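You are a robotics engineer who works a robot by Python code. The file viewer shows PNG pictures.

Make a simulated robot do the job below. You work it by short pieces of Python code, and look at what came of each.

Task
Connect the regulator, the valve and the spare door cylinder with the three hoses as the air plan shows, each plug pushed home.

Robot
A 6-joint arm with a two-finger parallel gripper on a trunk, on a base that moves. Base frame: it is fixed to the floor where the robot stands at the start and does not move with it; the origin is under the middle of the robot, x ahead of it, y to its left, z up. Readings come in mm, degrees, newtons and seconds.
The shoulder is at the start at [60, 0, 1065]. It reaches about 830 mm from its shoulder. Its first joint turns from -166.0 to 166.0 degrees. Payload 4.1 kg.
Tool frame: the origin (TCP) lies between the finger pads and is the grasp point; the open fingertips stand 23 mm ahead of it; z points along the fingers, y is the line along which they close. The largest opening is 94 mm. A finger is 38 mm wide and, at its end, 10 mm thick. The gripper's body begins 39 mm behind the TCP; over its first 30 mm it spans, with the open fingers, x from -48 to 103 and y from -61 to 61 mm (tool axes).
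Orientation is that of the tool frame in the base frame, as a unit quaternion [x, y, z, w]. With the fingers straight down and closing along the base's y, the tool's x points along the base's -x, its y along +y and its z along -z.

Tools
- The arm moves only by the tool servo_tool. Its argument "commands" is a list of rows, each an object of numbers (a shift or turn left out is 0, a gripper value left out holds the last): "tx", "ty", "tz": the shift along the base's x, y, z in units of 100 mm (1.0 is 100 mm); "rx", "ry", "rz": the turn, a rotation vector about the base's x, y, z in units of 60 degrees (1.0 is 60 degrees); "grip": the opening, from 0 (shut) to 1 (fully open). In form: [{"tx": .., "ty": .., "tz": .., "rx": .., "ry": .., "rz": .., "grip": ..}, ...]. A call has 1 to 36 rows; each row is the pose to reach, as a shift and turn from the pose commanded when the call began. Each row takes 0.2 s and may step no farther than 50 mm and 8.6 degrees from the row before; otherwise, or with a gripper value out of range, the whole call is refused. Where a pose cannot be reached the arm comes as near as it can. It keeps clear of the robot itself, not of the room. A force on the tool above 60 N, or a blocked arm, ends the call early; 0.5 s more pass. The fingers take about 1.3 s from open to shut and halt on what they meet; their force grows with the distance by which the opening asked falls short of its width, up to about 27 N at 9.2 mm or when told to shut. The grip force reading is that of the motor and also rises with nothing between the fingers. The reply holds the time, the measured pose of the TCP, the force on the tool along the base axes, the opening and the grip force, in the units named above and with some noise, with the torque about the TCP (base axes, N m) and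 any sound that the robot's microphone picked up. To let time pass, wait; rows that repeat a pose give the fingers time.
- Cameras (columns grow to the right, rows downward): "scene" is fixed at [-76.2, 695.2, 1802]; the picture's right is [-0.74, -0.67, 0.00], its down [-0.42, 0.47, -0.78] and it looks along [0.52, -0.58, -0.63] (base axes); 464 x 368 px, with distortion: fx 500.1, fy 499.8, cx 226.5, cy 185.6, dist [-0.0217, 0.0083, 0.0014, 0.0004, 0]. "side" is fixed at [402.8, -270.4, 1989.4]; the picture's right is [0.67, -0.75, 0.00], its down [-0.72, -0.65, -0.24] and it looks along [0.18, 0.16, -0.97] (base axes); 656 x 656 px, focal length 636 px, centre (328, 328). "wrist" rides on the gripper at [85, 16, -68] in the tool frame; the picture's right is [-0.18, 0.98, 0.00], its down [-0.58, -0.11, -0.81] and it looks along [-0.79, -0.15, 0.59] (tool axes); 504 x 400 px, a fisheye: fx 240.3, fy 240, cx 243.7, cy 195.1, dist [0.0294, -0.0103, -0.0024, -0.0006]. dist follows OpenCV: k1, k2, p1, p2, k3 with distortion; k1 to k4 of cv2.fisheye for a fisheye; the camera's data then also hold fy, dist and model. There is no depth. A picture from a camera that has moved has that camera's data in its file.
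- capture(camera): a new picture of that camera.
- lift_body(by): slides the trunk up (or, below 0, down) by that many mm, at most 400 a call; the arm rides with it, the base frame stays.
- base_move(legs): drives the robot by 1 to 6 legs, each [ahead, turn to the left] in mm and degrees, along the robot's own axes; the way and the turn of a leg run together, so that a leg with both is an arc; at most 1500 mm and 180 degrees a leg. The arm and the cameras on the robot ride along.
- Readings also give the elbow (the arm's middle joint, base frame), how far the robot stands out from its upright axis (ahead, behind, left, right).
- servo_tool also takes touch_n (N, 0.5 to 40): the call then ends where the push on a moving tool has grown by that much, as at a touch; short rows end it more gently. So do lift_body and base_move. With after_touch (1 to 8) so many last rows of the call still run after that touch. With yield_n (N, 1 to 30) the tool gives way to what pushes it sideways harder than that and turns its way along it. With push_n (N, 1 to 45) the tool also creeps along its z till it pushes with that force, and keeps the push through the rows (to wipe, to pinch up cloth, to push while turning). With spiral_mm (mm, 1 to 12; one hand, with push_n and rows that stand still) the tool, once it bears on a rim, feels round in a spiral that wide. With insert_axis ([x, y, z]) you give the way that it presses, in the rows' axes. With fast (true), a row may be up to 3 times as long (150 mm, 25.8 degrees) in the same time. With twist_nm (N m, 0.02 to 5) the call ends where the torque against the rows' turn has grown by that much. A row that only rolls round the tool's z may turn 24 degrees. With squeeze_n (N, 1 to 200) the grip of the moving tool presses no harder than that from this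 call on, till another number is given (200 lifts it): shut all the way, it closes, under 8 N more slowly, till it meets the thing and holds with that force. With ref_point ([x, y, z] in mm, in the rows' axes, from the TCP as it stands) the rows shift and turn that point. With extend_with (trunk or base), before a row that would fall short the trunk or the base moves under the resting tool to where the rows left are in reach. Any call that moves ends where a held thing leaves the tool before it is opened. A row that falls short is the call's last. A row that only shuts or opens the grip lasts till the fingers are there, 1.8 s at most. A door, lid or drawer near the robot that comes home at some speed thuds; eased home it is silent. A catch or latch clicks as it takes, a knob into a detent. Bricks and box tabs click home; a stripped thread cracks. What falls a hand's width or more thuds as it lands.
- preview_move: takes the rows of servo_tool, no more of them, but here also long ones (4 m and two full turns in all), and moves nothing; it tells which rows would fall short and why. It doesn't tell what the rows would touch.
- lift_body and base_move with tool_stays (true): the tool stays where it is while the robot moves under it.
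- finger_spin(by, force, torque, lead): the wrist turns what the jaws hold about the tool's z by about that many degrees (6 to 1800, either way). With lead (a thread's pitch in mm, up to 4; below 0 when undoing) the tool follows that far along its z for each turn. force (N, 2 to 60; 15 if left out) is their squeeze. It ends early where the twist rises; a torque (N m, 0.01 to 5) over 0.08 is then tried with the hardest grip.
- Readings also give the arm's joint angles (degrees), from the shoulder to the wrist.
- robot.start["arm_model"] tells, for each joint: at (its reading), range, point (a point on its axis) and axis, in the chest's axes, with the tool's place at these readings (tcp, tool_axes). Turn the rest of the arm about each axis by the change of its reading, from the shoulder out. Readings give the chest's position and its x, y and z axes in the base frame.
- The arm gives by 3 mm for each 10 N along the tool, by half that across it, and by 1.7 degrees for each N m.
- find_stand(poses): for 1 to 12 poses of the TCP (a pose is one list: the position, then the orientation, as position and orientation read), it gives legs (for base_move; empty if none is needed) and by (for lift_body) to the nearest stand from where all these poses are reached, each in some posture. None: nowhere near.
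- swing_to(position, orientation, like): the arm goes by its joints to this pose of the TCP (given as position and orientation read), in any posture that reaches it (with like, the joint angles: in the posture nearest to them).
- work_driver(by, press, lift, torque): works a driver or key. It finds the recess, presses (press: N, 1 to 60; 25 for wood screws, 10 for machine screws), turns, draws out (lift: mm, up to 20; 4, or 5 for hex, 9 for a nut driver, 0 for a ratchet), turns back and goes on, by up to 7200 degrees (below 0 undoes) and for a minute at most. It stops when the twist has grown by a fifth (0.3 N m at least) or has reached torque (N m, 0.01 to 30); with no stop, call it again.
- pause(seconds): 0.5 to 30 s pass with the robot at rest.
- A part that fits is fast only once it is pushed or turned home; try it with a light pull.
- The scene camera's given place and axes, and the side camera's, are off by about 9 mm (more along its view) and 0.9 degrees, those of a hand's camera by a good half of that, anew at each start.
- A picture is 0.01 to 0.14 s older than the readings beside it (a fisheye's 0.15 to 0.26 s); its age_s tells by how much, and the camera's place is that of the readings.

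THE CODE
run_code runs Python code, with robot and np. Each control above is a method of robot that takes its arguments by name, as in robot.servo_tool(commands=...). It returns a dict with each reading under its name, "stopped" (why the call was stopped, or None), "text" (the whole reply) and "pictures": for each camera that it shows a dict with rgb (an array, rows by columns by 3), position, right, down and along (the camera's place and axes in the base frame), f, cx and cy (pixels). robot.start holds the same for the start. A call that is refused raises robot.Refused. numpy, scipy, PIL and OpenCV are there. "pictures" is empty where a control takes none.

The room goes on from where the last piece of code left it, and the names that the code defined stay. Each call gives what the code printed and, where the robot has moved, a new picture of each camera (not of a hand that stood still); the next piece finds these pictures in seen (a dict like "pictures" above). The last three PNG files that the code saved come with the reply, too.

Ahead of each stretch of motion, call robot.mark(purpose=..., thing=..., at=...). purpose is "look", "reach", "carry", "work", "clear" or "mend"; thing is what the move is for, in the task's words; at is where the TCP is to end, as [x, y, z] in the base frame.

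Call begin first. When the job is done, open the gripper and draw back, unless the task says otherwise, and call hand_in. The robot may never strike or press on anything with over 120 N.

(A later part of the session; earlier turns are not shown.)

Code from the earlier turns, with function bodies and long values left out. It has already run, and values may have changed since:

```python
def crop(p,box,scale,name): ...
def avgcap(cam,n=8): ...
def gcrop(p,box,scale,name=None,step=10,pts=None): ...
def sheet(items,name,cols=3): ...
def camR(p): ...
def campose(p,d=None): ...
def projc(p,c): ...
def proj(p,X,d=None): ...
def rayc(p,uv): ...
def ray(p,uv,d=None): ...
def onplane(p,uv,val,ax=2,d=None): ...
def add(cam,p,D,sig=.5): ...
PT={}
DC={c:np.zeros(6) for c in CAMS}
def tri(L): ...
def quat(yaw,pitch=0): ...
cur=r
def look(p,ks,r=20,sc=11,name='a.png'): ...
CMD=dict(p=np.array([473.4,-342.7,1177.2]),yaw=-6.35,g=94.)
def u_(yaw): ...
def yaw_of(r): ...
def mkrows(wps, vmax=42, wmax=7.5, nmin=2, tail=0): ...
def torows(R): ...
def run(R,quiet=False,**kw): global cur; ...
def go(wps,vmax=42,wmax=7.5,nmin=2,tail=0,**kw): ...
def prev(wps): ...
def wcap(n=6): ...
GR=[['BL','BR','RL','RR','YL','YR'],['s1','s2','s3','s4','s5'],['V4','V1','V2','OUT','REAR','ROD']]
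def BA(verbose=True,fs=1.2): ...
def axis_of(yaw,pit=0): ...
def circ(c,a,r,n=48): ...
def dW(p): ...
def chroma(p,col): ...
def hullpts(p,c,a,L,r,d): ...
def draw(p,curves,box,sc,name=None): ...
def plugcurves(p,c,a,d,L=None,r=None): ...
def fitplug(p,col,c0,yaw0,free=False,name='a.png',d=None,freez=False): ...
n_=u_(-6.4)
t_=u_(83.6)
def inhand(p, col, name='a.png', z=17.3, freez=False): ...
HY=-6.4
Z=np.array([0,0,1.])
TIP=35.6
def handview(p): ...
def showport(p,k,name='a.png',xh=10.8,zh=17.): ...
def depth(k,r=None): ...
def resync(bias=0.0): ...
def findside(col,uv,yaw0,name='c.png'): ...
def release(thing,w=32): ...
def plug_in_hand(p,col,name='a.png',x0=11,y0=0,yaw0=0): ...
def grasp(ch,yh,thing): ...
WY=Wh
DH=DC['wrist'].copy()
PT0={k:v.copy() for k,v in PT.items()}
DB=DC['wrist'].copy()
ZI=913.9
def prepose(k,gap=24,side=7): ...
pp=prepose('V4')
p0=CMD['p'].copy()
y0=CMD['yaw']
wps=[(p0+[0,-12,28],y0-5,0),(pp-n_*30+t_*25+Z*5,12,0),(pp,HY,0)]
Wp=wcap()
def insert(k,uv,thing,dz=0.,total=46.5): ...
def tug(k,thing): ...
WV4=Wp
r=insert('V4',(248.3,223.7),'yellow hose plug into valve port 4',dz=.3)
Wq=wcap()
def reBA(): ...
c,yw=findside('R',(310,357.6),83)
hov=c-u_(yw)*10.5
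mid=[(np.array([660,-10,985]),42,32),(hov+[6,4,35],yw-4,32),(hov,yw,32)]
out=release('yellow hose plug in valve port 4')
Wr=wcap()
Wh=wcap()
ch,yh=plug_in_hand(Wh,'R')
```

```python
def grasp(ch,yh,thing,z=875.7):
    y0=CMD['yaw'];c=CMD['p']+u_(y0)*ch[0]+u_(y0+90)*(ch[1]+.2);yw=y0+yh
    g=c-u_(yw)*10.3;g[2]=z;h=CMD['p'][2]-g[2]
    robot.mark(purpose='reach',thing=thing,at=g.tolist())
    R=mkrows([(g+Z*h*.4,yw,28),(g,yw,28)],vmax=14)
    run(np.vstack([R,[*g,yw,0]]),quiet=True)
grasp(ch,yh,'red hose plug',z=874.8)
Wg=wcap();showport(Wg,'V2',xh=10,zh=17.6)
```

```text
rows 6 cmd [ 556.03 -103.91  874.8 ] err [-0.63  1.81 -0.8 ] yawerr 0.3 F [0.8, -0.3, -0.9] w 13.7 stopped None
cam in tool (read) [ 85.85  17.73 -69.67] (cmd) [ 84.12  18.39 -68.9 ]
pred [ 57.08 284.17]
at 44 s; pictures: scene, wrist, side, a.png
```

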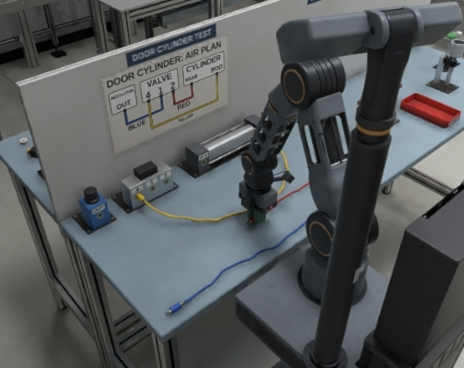

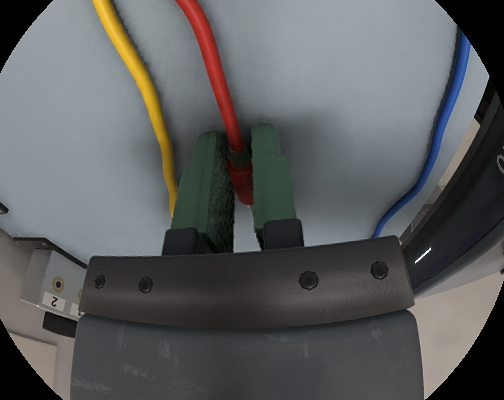

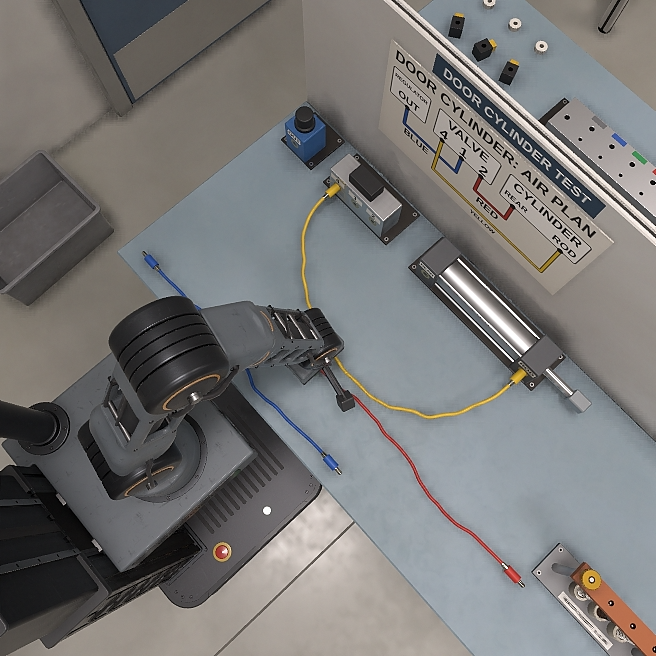

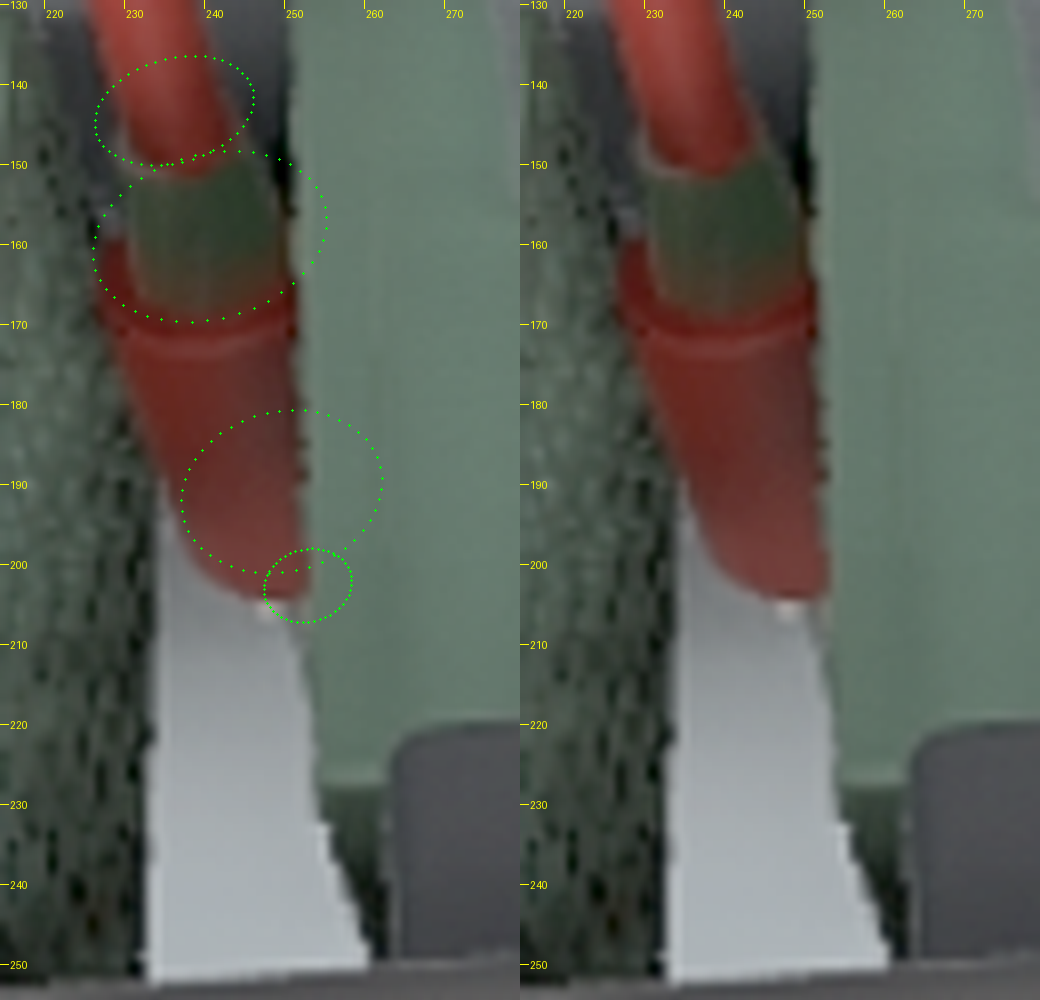

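```python
ZI=911.4
pp=prepose('V2');p0=CMD['p'].copy();y0=CMD['yaw']
wps=[(p0+[3,15,35],y0-3,0),(np.array([615,-10,935]),52,0),(pp-n_*45+t_*4+Z*8,8,0),(pp,HY,0)]
prev(wps)
robot.mark(purpose='carry',thing='red hose plug to valve port 2',at=pp.tolist())
go(wps,vmax=28,wmax=7,quiet=True)
Wp=wcap();showport(Wp,'V2',xh=10.5,zh=15.7)
```

```text
every row is in reach
rows 16 cmd [761.69   2.71 911.4 ] err [-1.19  0.29 -2.2 ] yawerr 0.21 F [-0.1, -0.3, -1.5] w 13.7 stopped None
cam in tool (read) [ 86.84  15.7  -70.59] (cmd) [ 88.24  15.25 -68.3 ]
pred [249.39 227.27]
at 47 s; pictures: scene, wrist, side, a.png
```

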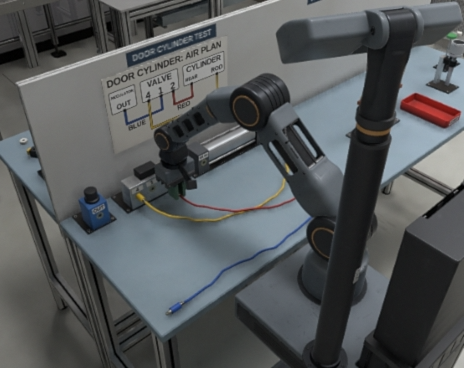

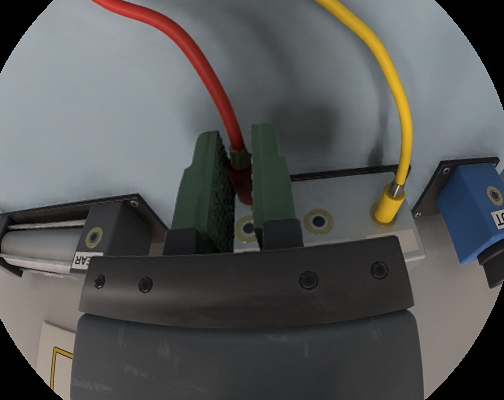

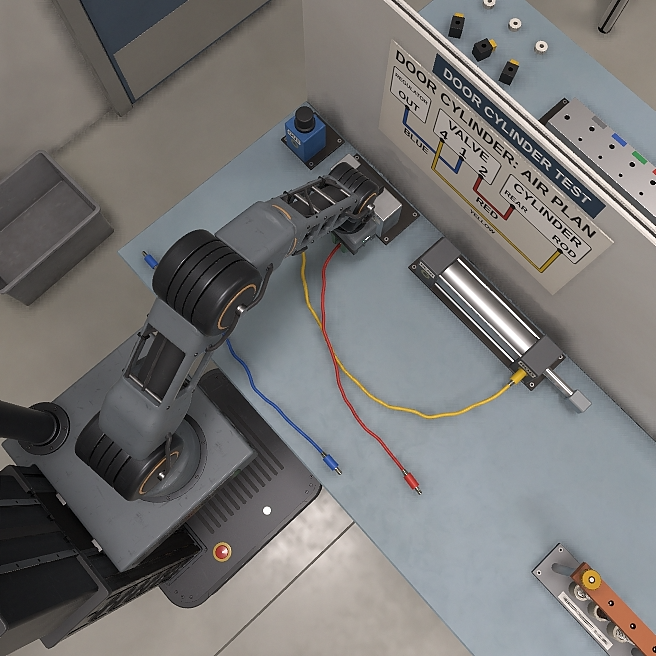

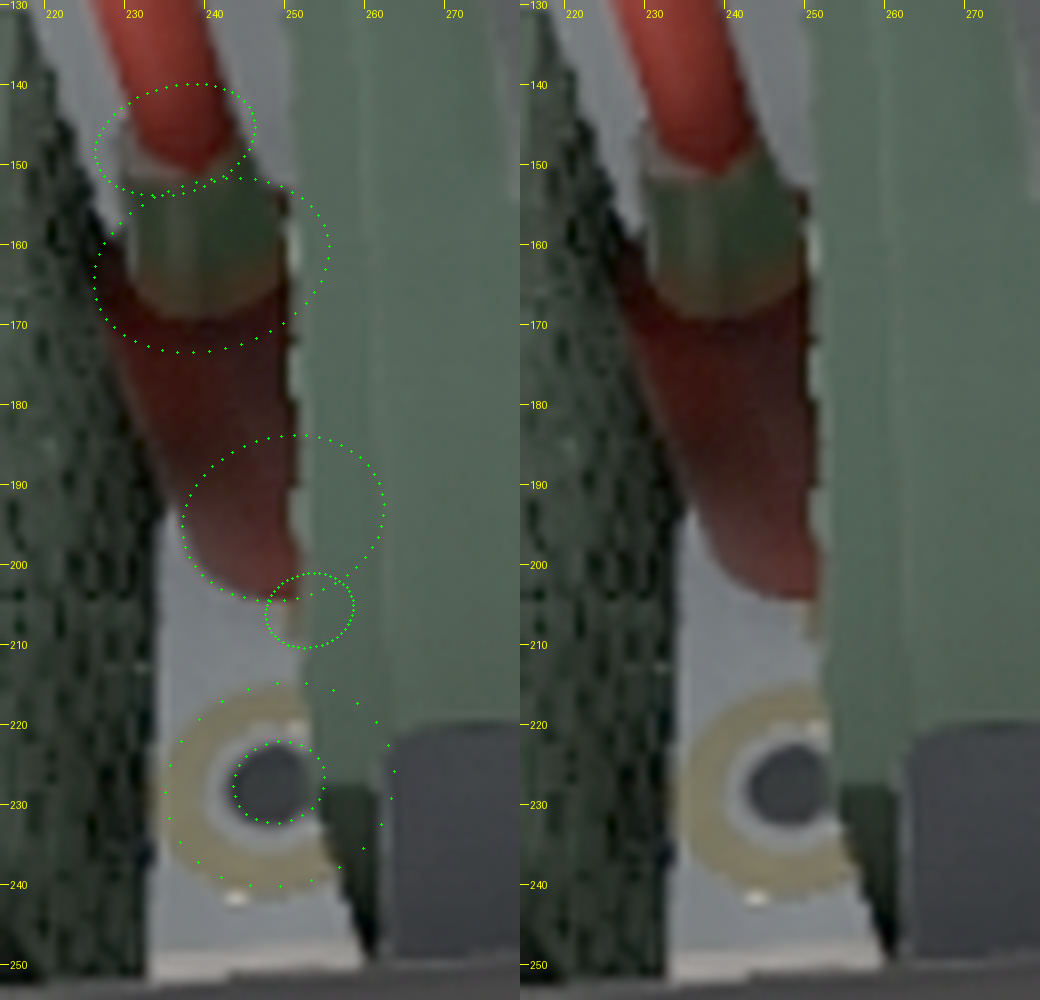

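```python
WV2=Wp
look(WV2,['V1','REAR','OUT'],r=20,name='b.png')
def tug(k,thing):
    F=-np.array(cur['contact_force'])@n_;d=F/2.8+2.0;p0=CMD['p'].copy()
    R=[[*(p0-n_*d*a),HY,0] for a in (.25,.55,.8,.93,1,1)]
    robot.mark(purpose='work',thing='light pull on '+thing,at=[float(a) for a in R[-1][:3]])
    r=run(R,quiet=True);depth(k);print([l for l in r['text'].split('\n') if 'heard' in l])
r=insert('V2',(248.3,228.2),'red hose plug into valve port 2',dz=.4,total=46.2)
if 'snap' in r['text'] and not r['stopped']: tug('V2','red plug in valve port 2')
Wq=wcap();showport(Wq,'V2',xh=10.5,zh=15.7)
```

```text
V1 [319.16 220.3 ] box (299, 200)
REAR [ 93.41 237.13] box (73, 217)
OUT [493.76 193.18] box (473, 173)
port in hand [ 61.    -7.38 -14.95]
rows 21 cmd [806.78  -9.73 911.8 ] err [-9.38  0.93  0.1 ] yawerr -0.02 F [-20.6, 2.3, 2.2] w 13.7 stopped None
tip depth 12.8 side -0.5 up 16.2 | Fn -20.7 Ft -0.0 Fz 2.2 M [-0.03, 0.2, -0.05]
['heard: snap']
rows 6 cmd [797.44  -8.68 911.8 ] err [-0.24 -0.02 -0.3 ] yawerr 0.09 F [2.8, -0.2, -3.3] w 13.7 stopped None
tip depth 12.6 side -0.4 up 15.8 | Fn 2.8 Ft 0.1 Fz -3.3 M [-0.02, 0.03, -0.03]
[]
cam in tool (read) [ 87.07  15.57 -67.89] (cmd) [ 87.18  15.26 -67.8 ]
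pred [251.83 195.19]
at 53 s; pictures: scene, wrist, side, b.png, a.png
```

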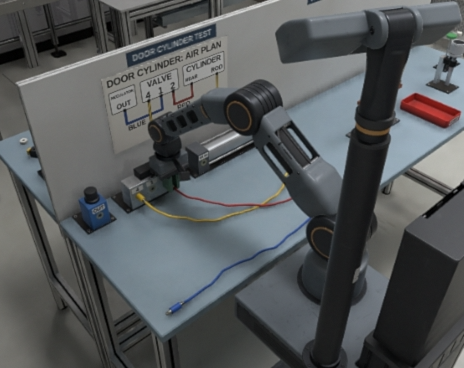

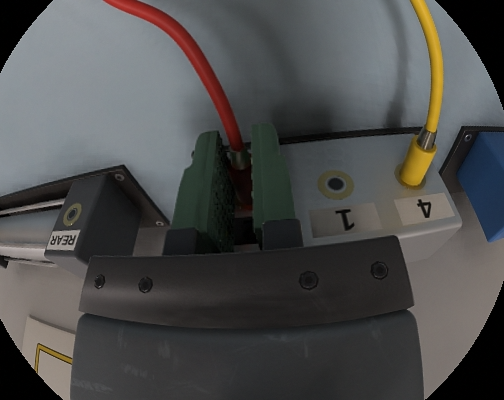

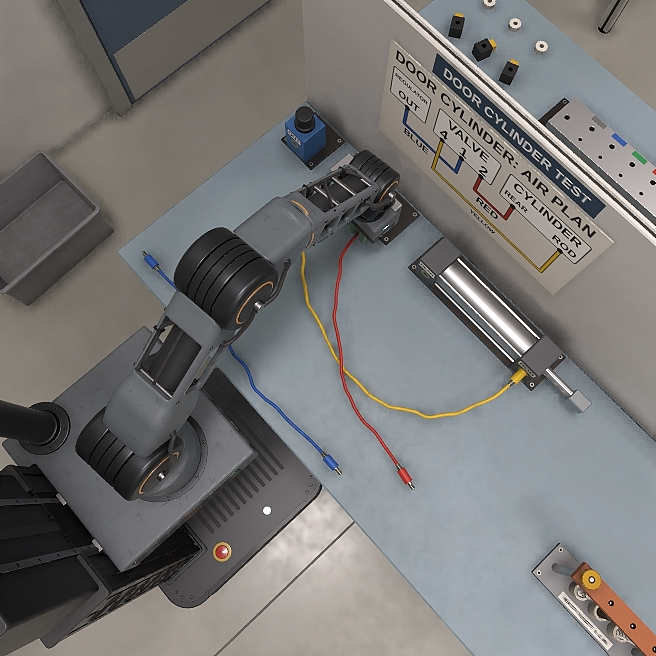

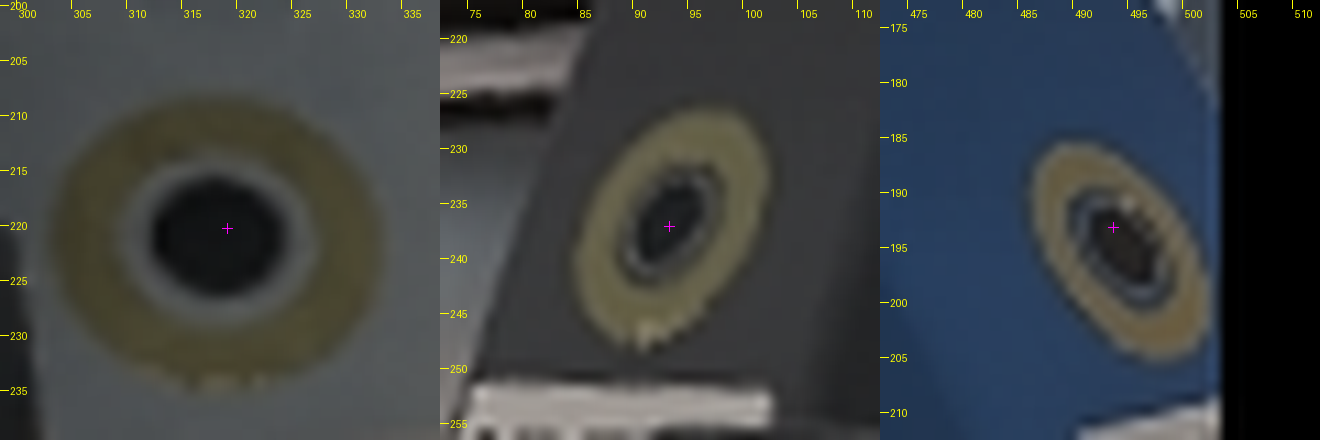

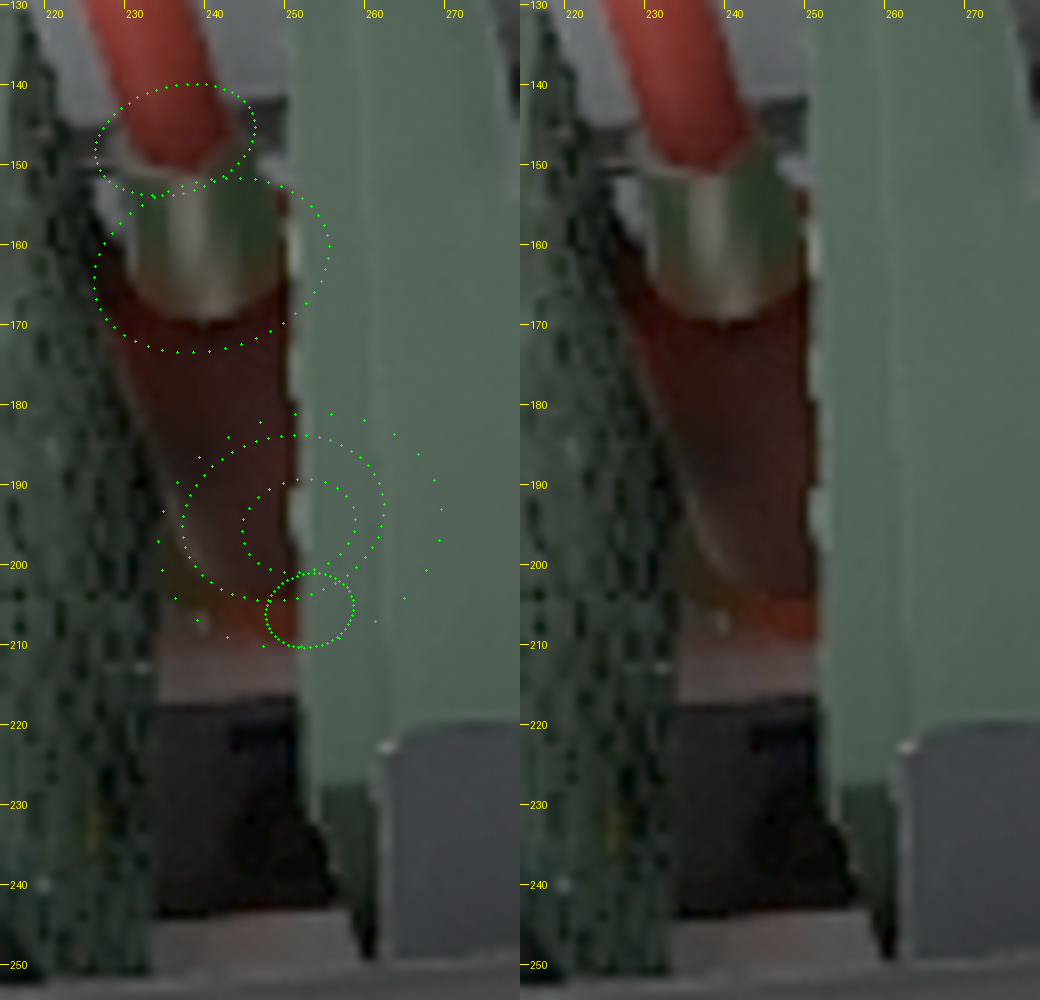

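```python
add('wrist',WV2,dict(V2=(248.3,228.2),V1=(318.2,221.2),REAR=(93.4,237.0),OUT=(494.5,195)),sig=.6)
reBA()
run([[*(CMD['p']-n_*1.6),HY,0]],quiet=True);depth('V2')
assert np.array(cur['contact_force'])@n_>4.5
c,yw=findside('R',(405.5,477),-105)
assert abs(c[0]-510)<25 and abs(yw+105)<15
hov=c-u_(yw)*10.5;hov[2]=915
mid=[(np.array([640,-170,990]),-58,32),(hov+[8,10,35],yw+4,32),(hov,yw,32)]
prev(mid)
out=release('red hose plug in valve port 2')
Wr=wcap();gcrop(Wr,(170,110,330,260),6,'b.png')
robot.mark(purpose='reach',thing='red hose second plug',at=[hov[0],hov[1],876])
go(out+mid,quiet=True)
Wh=wcap();ch,yh=plug_in_hand(Wh,'R')
```

```text
[ 1.47 -2.03  4.14 -0.15 -0.23 -0.12] [ 1.22 -2.17  5.4  -0.13 -0.14 -0.  ]
V4 [830.59  83.76 896.14] [-0.39 -0.12  0.52] 816.1 175.8
V1 [825.45  36.63 896.16] [-0.46 -0.33  0.52] 816.2 128.4
V2 [819.89 -11.26 896.19] [-0.25 -0.37  0.52] 816.0 80.2
OUT [843.76 205.42 896.22] [-0.56 -0.2   0.62] 815.6 298.2
REAR [ 804.13 -150.25  896.13] [-0.38 -0.05  0.52] 815.9 -59.7
ROD [ 777.65 -393.32  896.14] [-0.32  0.12  0.51] 816.6 -304.2
rows 1 cmd [795.85  -8.5  911.8 ] err [ 1.15 -0.7  -0.7 ] yawerr -0.14 F [5.2, -1.3, -1.2] w 13.7 stopped None
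tip depth 12.6 side -0.5 up 14.9 | Fn 5.3 Ft -0.7 Fz -1.2 M [-0.05, -0.09, -0.03]
plug [ 507.55 -353.83  858.6 ] yaw -105.4 L 25.6 r 7.05 medres 0.05
every row is in reach
rows 1 cmd [795.85  -8.5  911.8 ] err [ 1.35  0.6  -1.1 ] yawerr -0.14 F [0.6, -0.9, -0.3] w 31.6 stopped None
cam in tool (read) [ 87.36  15.79 -68.16] (cmd) [ 86.03  16.62 -67.1 ]
rows 17 cmd [ 510.33 -343.7   915.  ] err [-1.43 -1.6  -0.5 ] yawerr 0.24 F [0.1, -0.7, -0.1] w 31.6 stopped None
cam in tool (read) [ 86.3   13.59 -69.49] (cmd) [ 84.21  12.11 -69.3 ]
plug [ 10.14   2.17 -56.9 ] yaw -0.8 L 25.6 r 7.05 medres 0.18
at 58 s; pictures: scene, wrist, side, c.png, b.png, a.png
```

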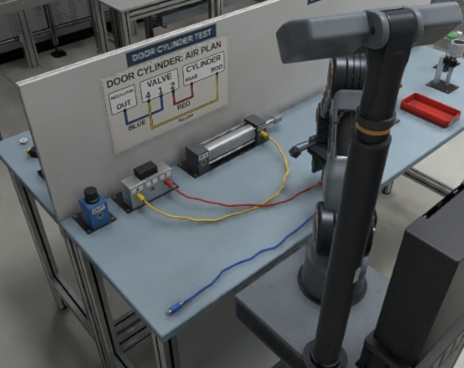

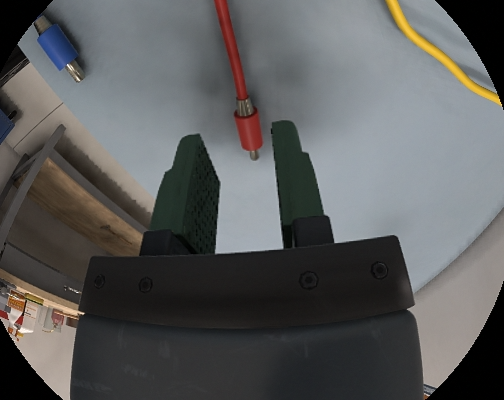

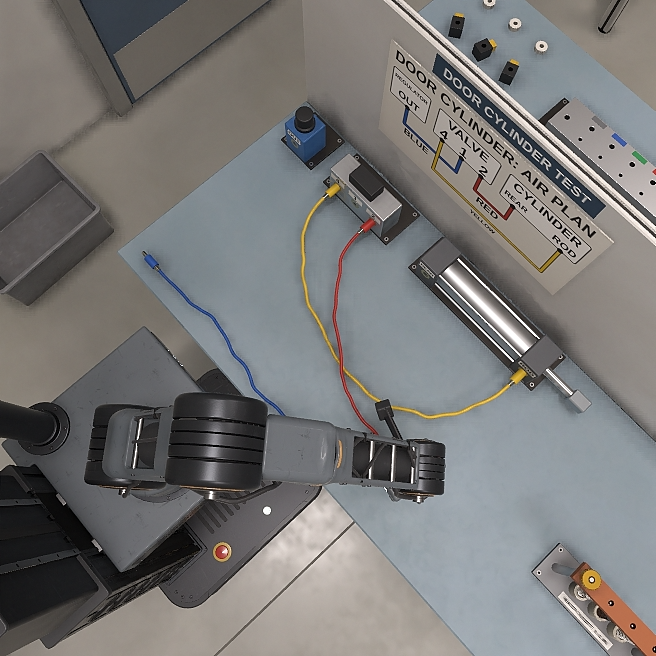

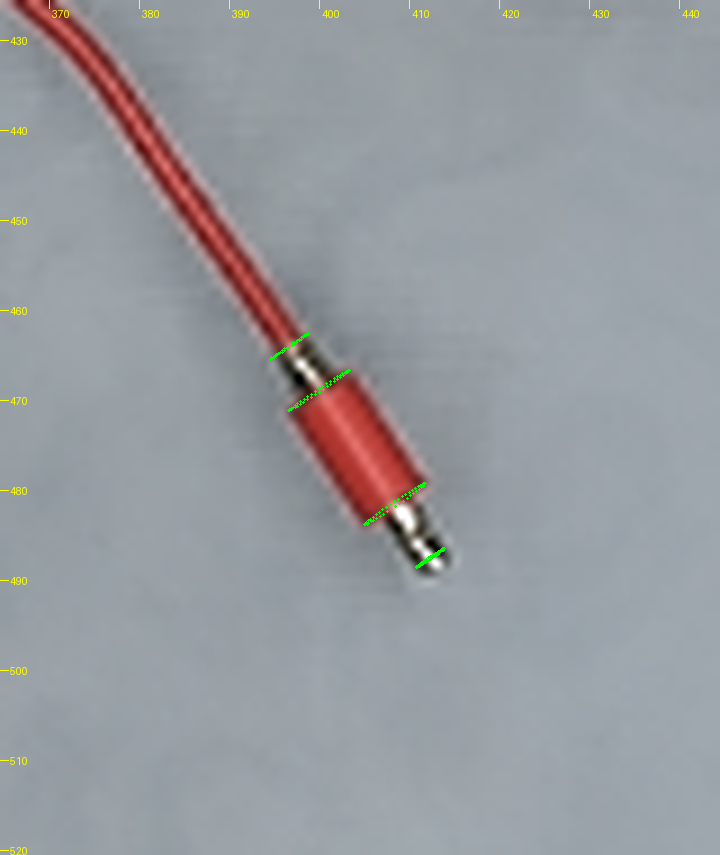

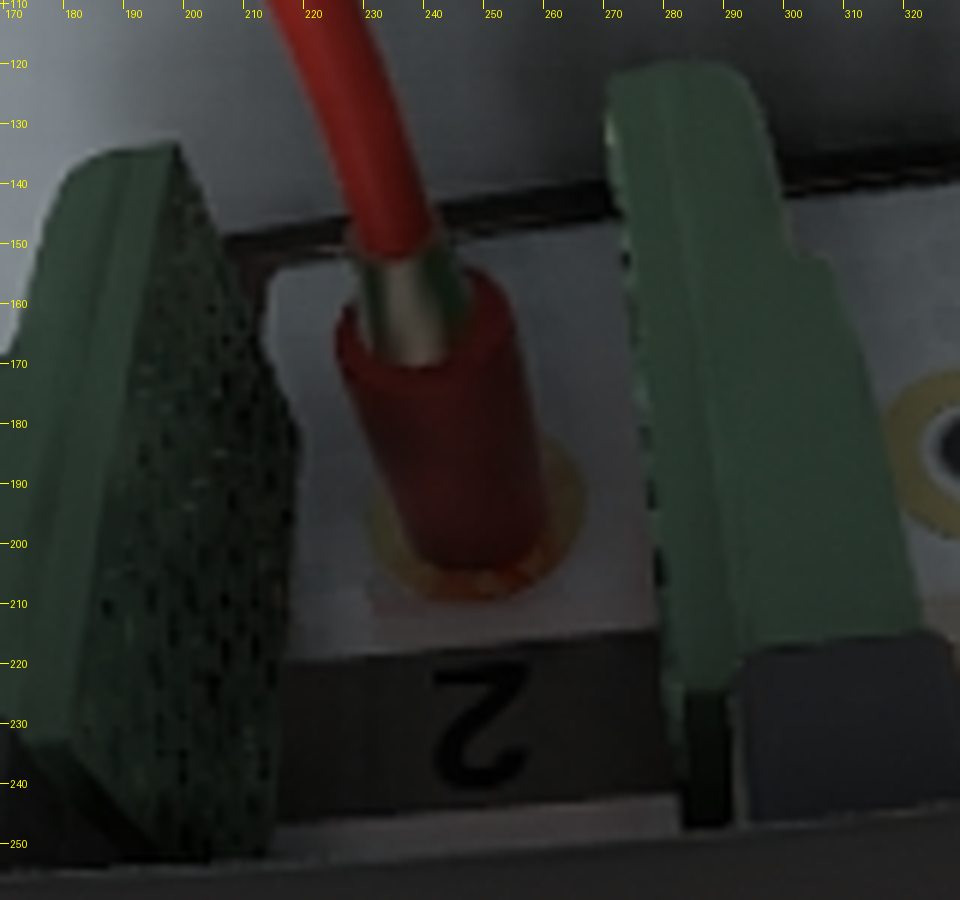

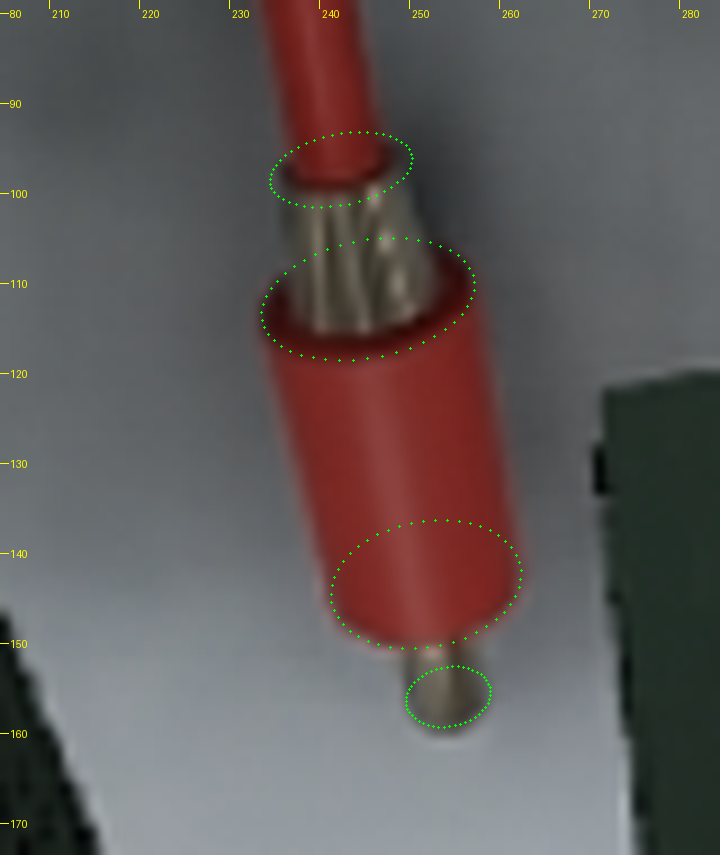

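```python
grasp(ch,yh,'red hose second plug',z=875.7)
Wg=wcap();showport(Wg,'REAR',xh=10,zh=17.6)
```

```text
rows 6 cmd [ 512.8  -344.22  875.7 ] err [-2.5   0.52  0.1 ] yawerr 0.04 F [-0.1, 0.6, -0.3] w 13.8 stopped None
cam in tool (read) [ 84.82  15.49 -67.57] (cmd) [ 84.5   12.62 -67.9 ]
pred [402.    45.04]
at 61 s; pictures: scene, wrist, side, a.png
```

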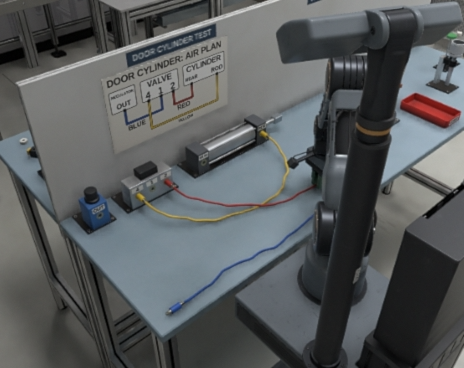

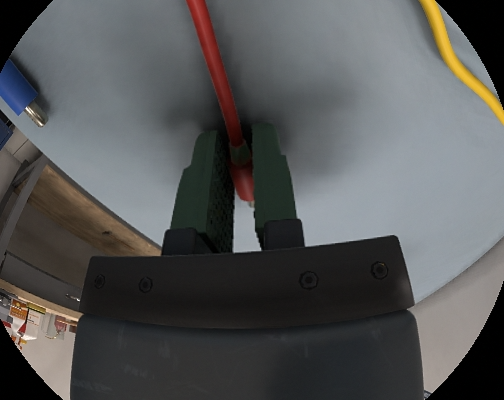

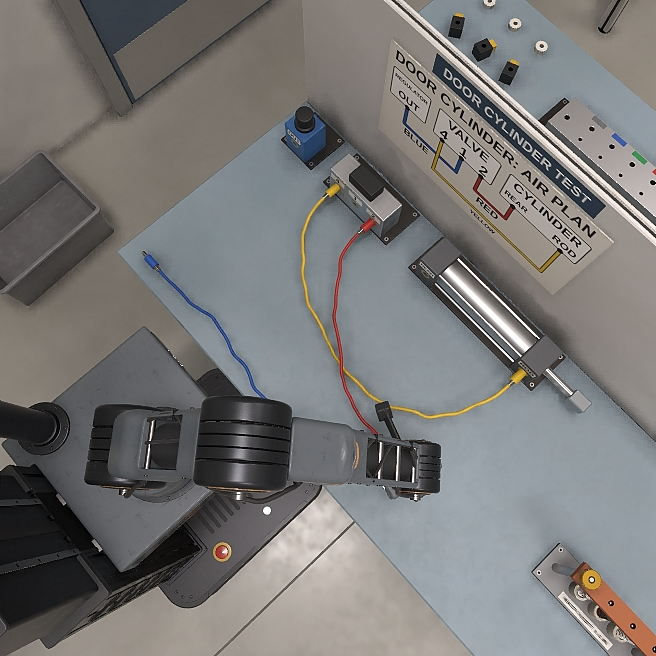

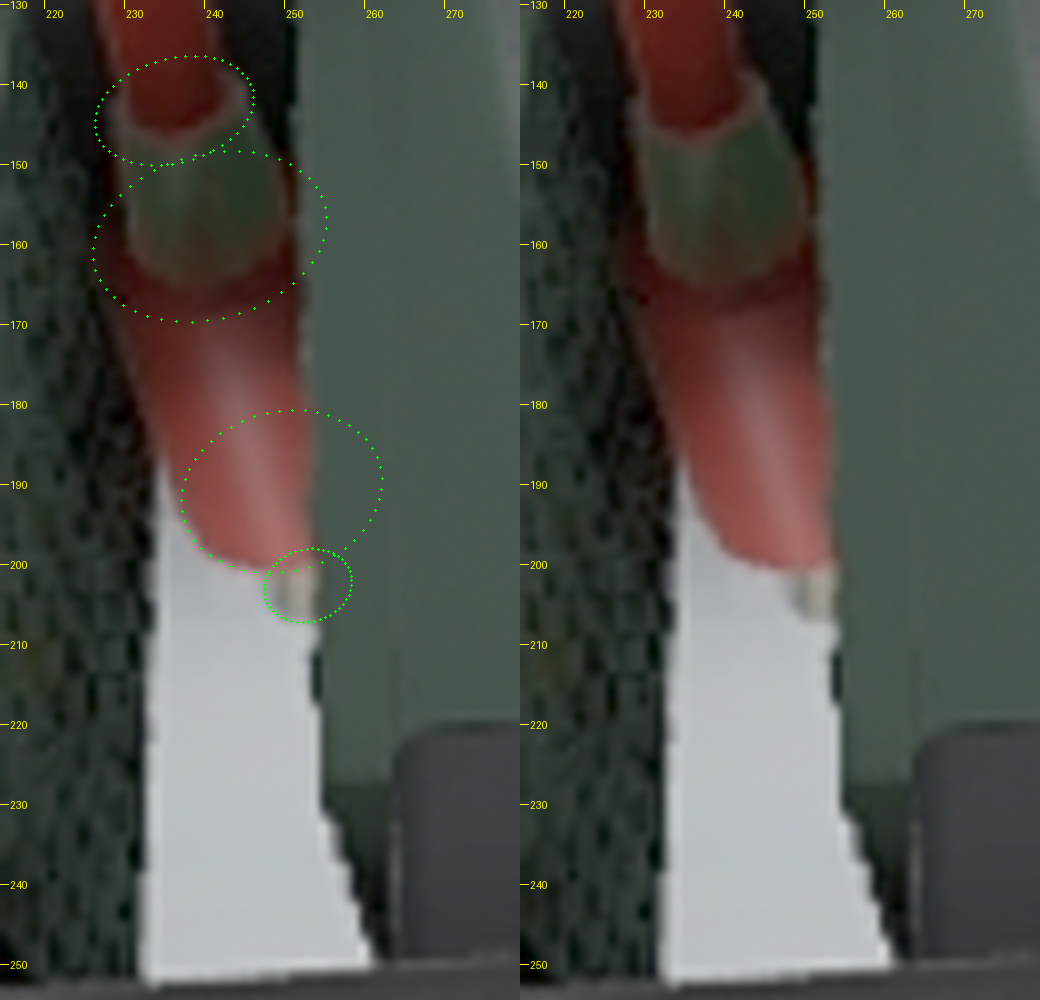

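```python
ZI=913.5
pp=prepose('REAR');p0=CMD['p'].copy();y0=CMD['yaw']
wps=[(p0+[12,5,35],y0+4,0),(np.array([630,-285,935]),-62,0),(pp-n_*35-t_*22+Z*7,-20,0),(pp,HY,0)]
prev(wps)
robot.mark(purpose='carry',thing='red hose plug to cylinder REAR port',at=pp.tolist())
go(wps,vmax=28,wmax=7,quiet=True)
Wp=wcap();showport(Wp,'REAR',xh=10,zh=17.6)
```

```text
every row is in reach
rows 17 cmd [ 745.68 -136.65  913.5 ] err [-1.58 -0.25  0.4 ] yawerr 0.09 F [-0.2, 0.7, -0.8] w 13.8 stopped None
cam in tool (read) [ 86.88  17.51 -68.79] (cmd) [ 88.73  17.07 -68.8 ]
pred [247.78 224.53]
at 64 s; pictures: scene, wrist, side, a.png
```

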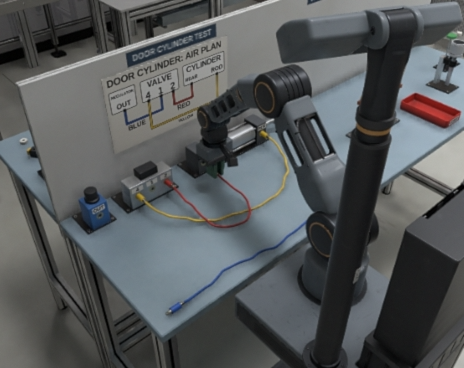

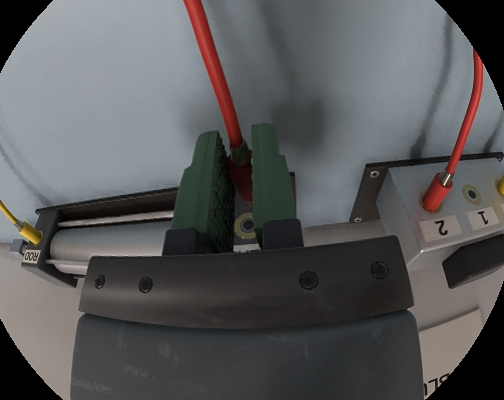

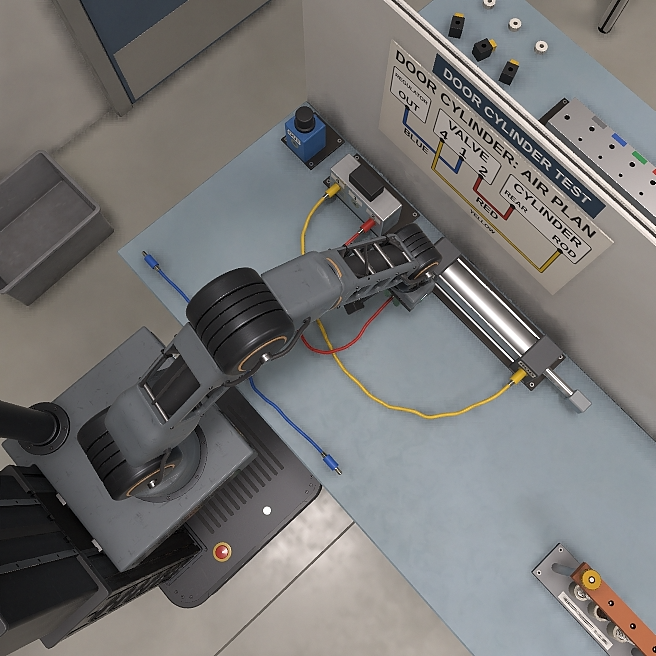

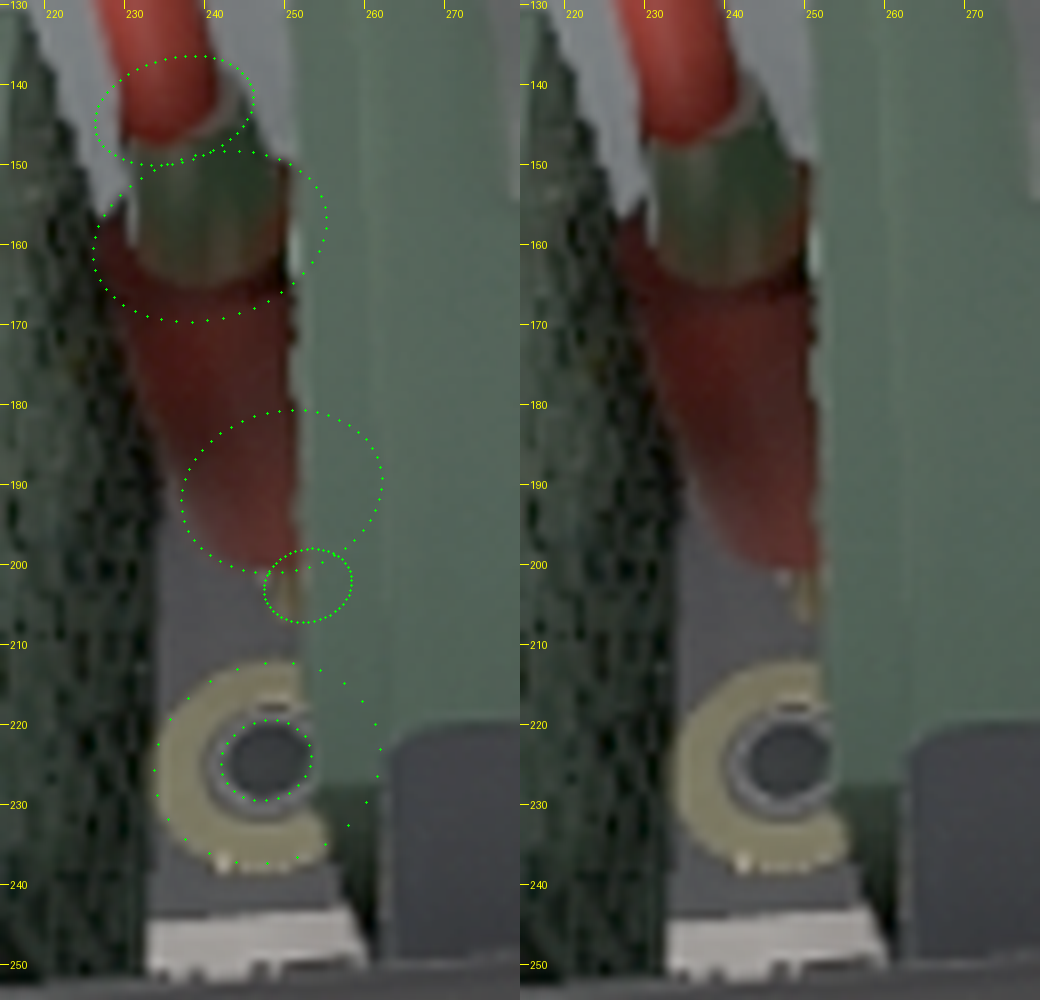

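```python
def tug(k,thing):
    F=-np.array(cur['contact_force'])@n_;d=F/2.8+3.0;p0=CMD['p'].copy()
    R=[[*(p0-n_*d*a),HY,0] for a in (.25,.55,.8,.93,1,1)]
    robot.mark(purpose='work',thing='light pull on '+thing,at=[float(a) for a in R[-1][:3]])
    r=run(R,quiet=True);depth(k);print([l for l in r['text'].split('\n') if 'heard' in l])
r=insert('REAR',(247.7,225.0),'red hose plug into cylinder REAR port',dz=.2,total=47)
if 'snap' in r['text'] and not r['stopped']: tug('REAR','red plug in cylinder REAR port')
Wq=wcap();showport(Wq,'REAR',xh=10,zh=17.6)
```

```text
port in hand [ 61.    -7.78 -17.5 ]
rows 21 cmd [ 791.52 -149.58  913.7 ] err [-8.72  0.98  0.9 ] yawerr 0.09 F [-21.1, 3.9, 1.7] w 13.8 stopped None
tip depth 14.2 side -0.7 up 18.5 | Fn -21.4 Ft 1.5 Fz 1.7 M [0.05, 0.19, 0.06]
['heard: snap']
rows 6 cmd [ 780.95 -148.39  913.7 ] err [ 1.45 -0.11  0.4 ] yawerr 0.1 F [8.2, -0.4, -3.5] w 13.8 stopped None
tip depth 13.8 side -0.7 up 18.0 | Fn 8.2 Ft 0.5 Fz -3.5 M [-0.01, 0.0, 0.02]
[]
cam in tool (read) [ 86.62  16.94 -67.39] (cmd) [ 85.47  16.97 -67.4 ]
pred [249.46 191.17]
at 70 s; pictures: scene, wrist, side, a.png
```

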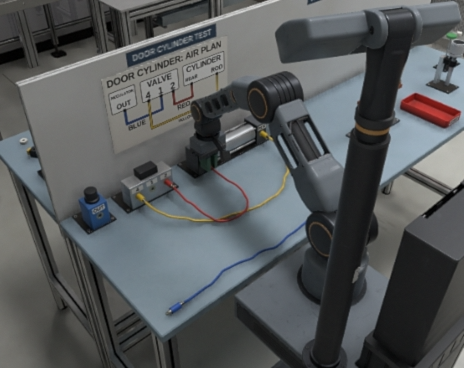

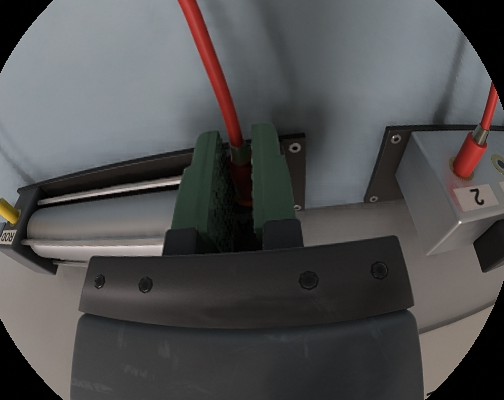

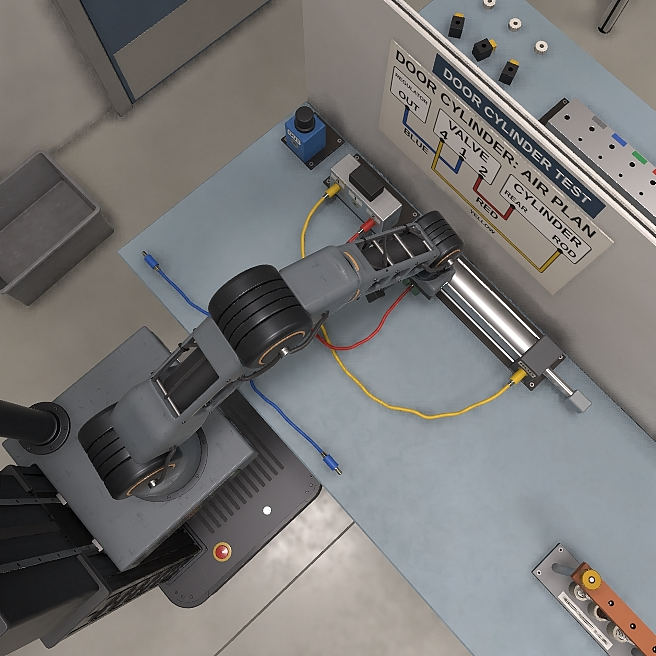

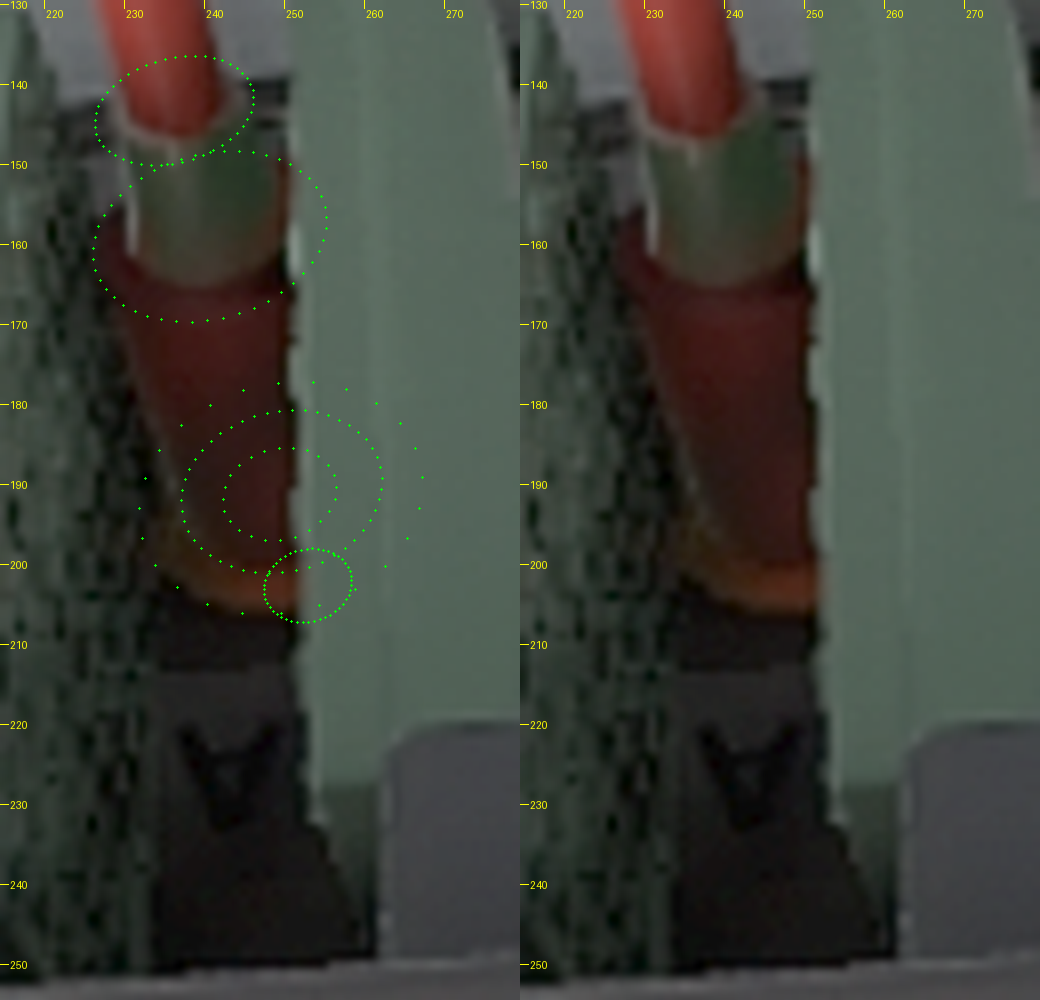

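```python
c,yw=findside('B',(330.2,462),-96)
assert abs(c[0]-440)<15 and abs(yw+96)<15
hov=c-u_(yw)*10.5+[2,0,0];hov[2]=915
mid=[(np.array([590,-200,990]),-55,32),(hov+[14,2,35],yw+4,32),(hov,yw,32)]
tx=robot.preview_move(commands=torows(mkrows(mid+[(hov-Z*40,yw,32)])))['text'];print(tx)
assert tx=='every row is in reach'
out=release('red hose plug in cylinder REAR port')
Wr=wcap();gcrop(Wr,(170,110,330,260),6,'b.png')
robot.mark(purpose='reach',thing='blue hose plug',at=[hov[0],hov[1],876])
go(out+mid,quiet=True)
Wh=wcap();ch,yh=plug_in_hand(Wh,'B')
```

```text
plug [ 439.46 -242.37  858.6 ] yaw -96.2 L 25.6 r 7.05 medres 0.11
every row is in reach
rows 1 cmd [ 780.95 -148.39  913.7 ] err [ 0.15 -0.81 -1.2 ] yawerr 0.1 F [1.0, -0.1, -0.6] w 31.6 stopped None
cam in tool (read) [ 85.2   17.8  -68.88] (cmd) [ 85.27  16.99 -67.3 ]
rows 16 cmd [ 442.58 -231.93  915.  ] err [-0.98 -0.87  0.2 ] yawerr 0.08 F [0.0, -0.2, 0.6] w 31.6 stopped None
cam in tool (read) [ 86.34  13.67 -68.02] (cmd) [ 85.03  13.07 -68.6 ]
plug [ 10.82   0.04 -56.9 ] yaw -0.3 L 25.6 r 7.05 medres 0.24
at 75 s; pictures: scene, wrist, side, c.png, b.png, a.png
```

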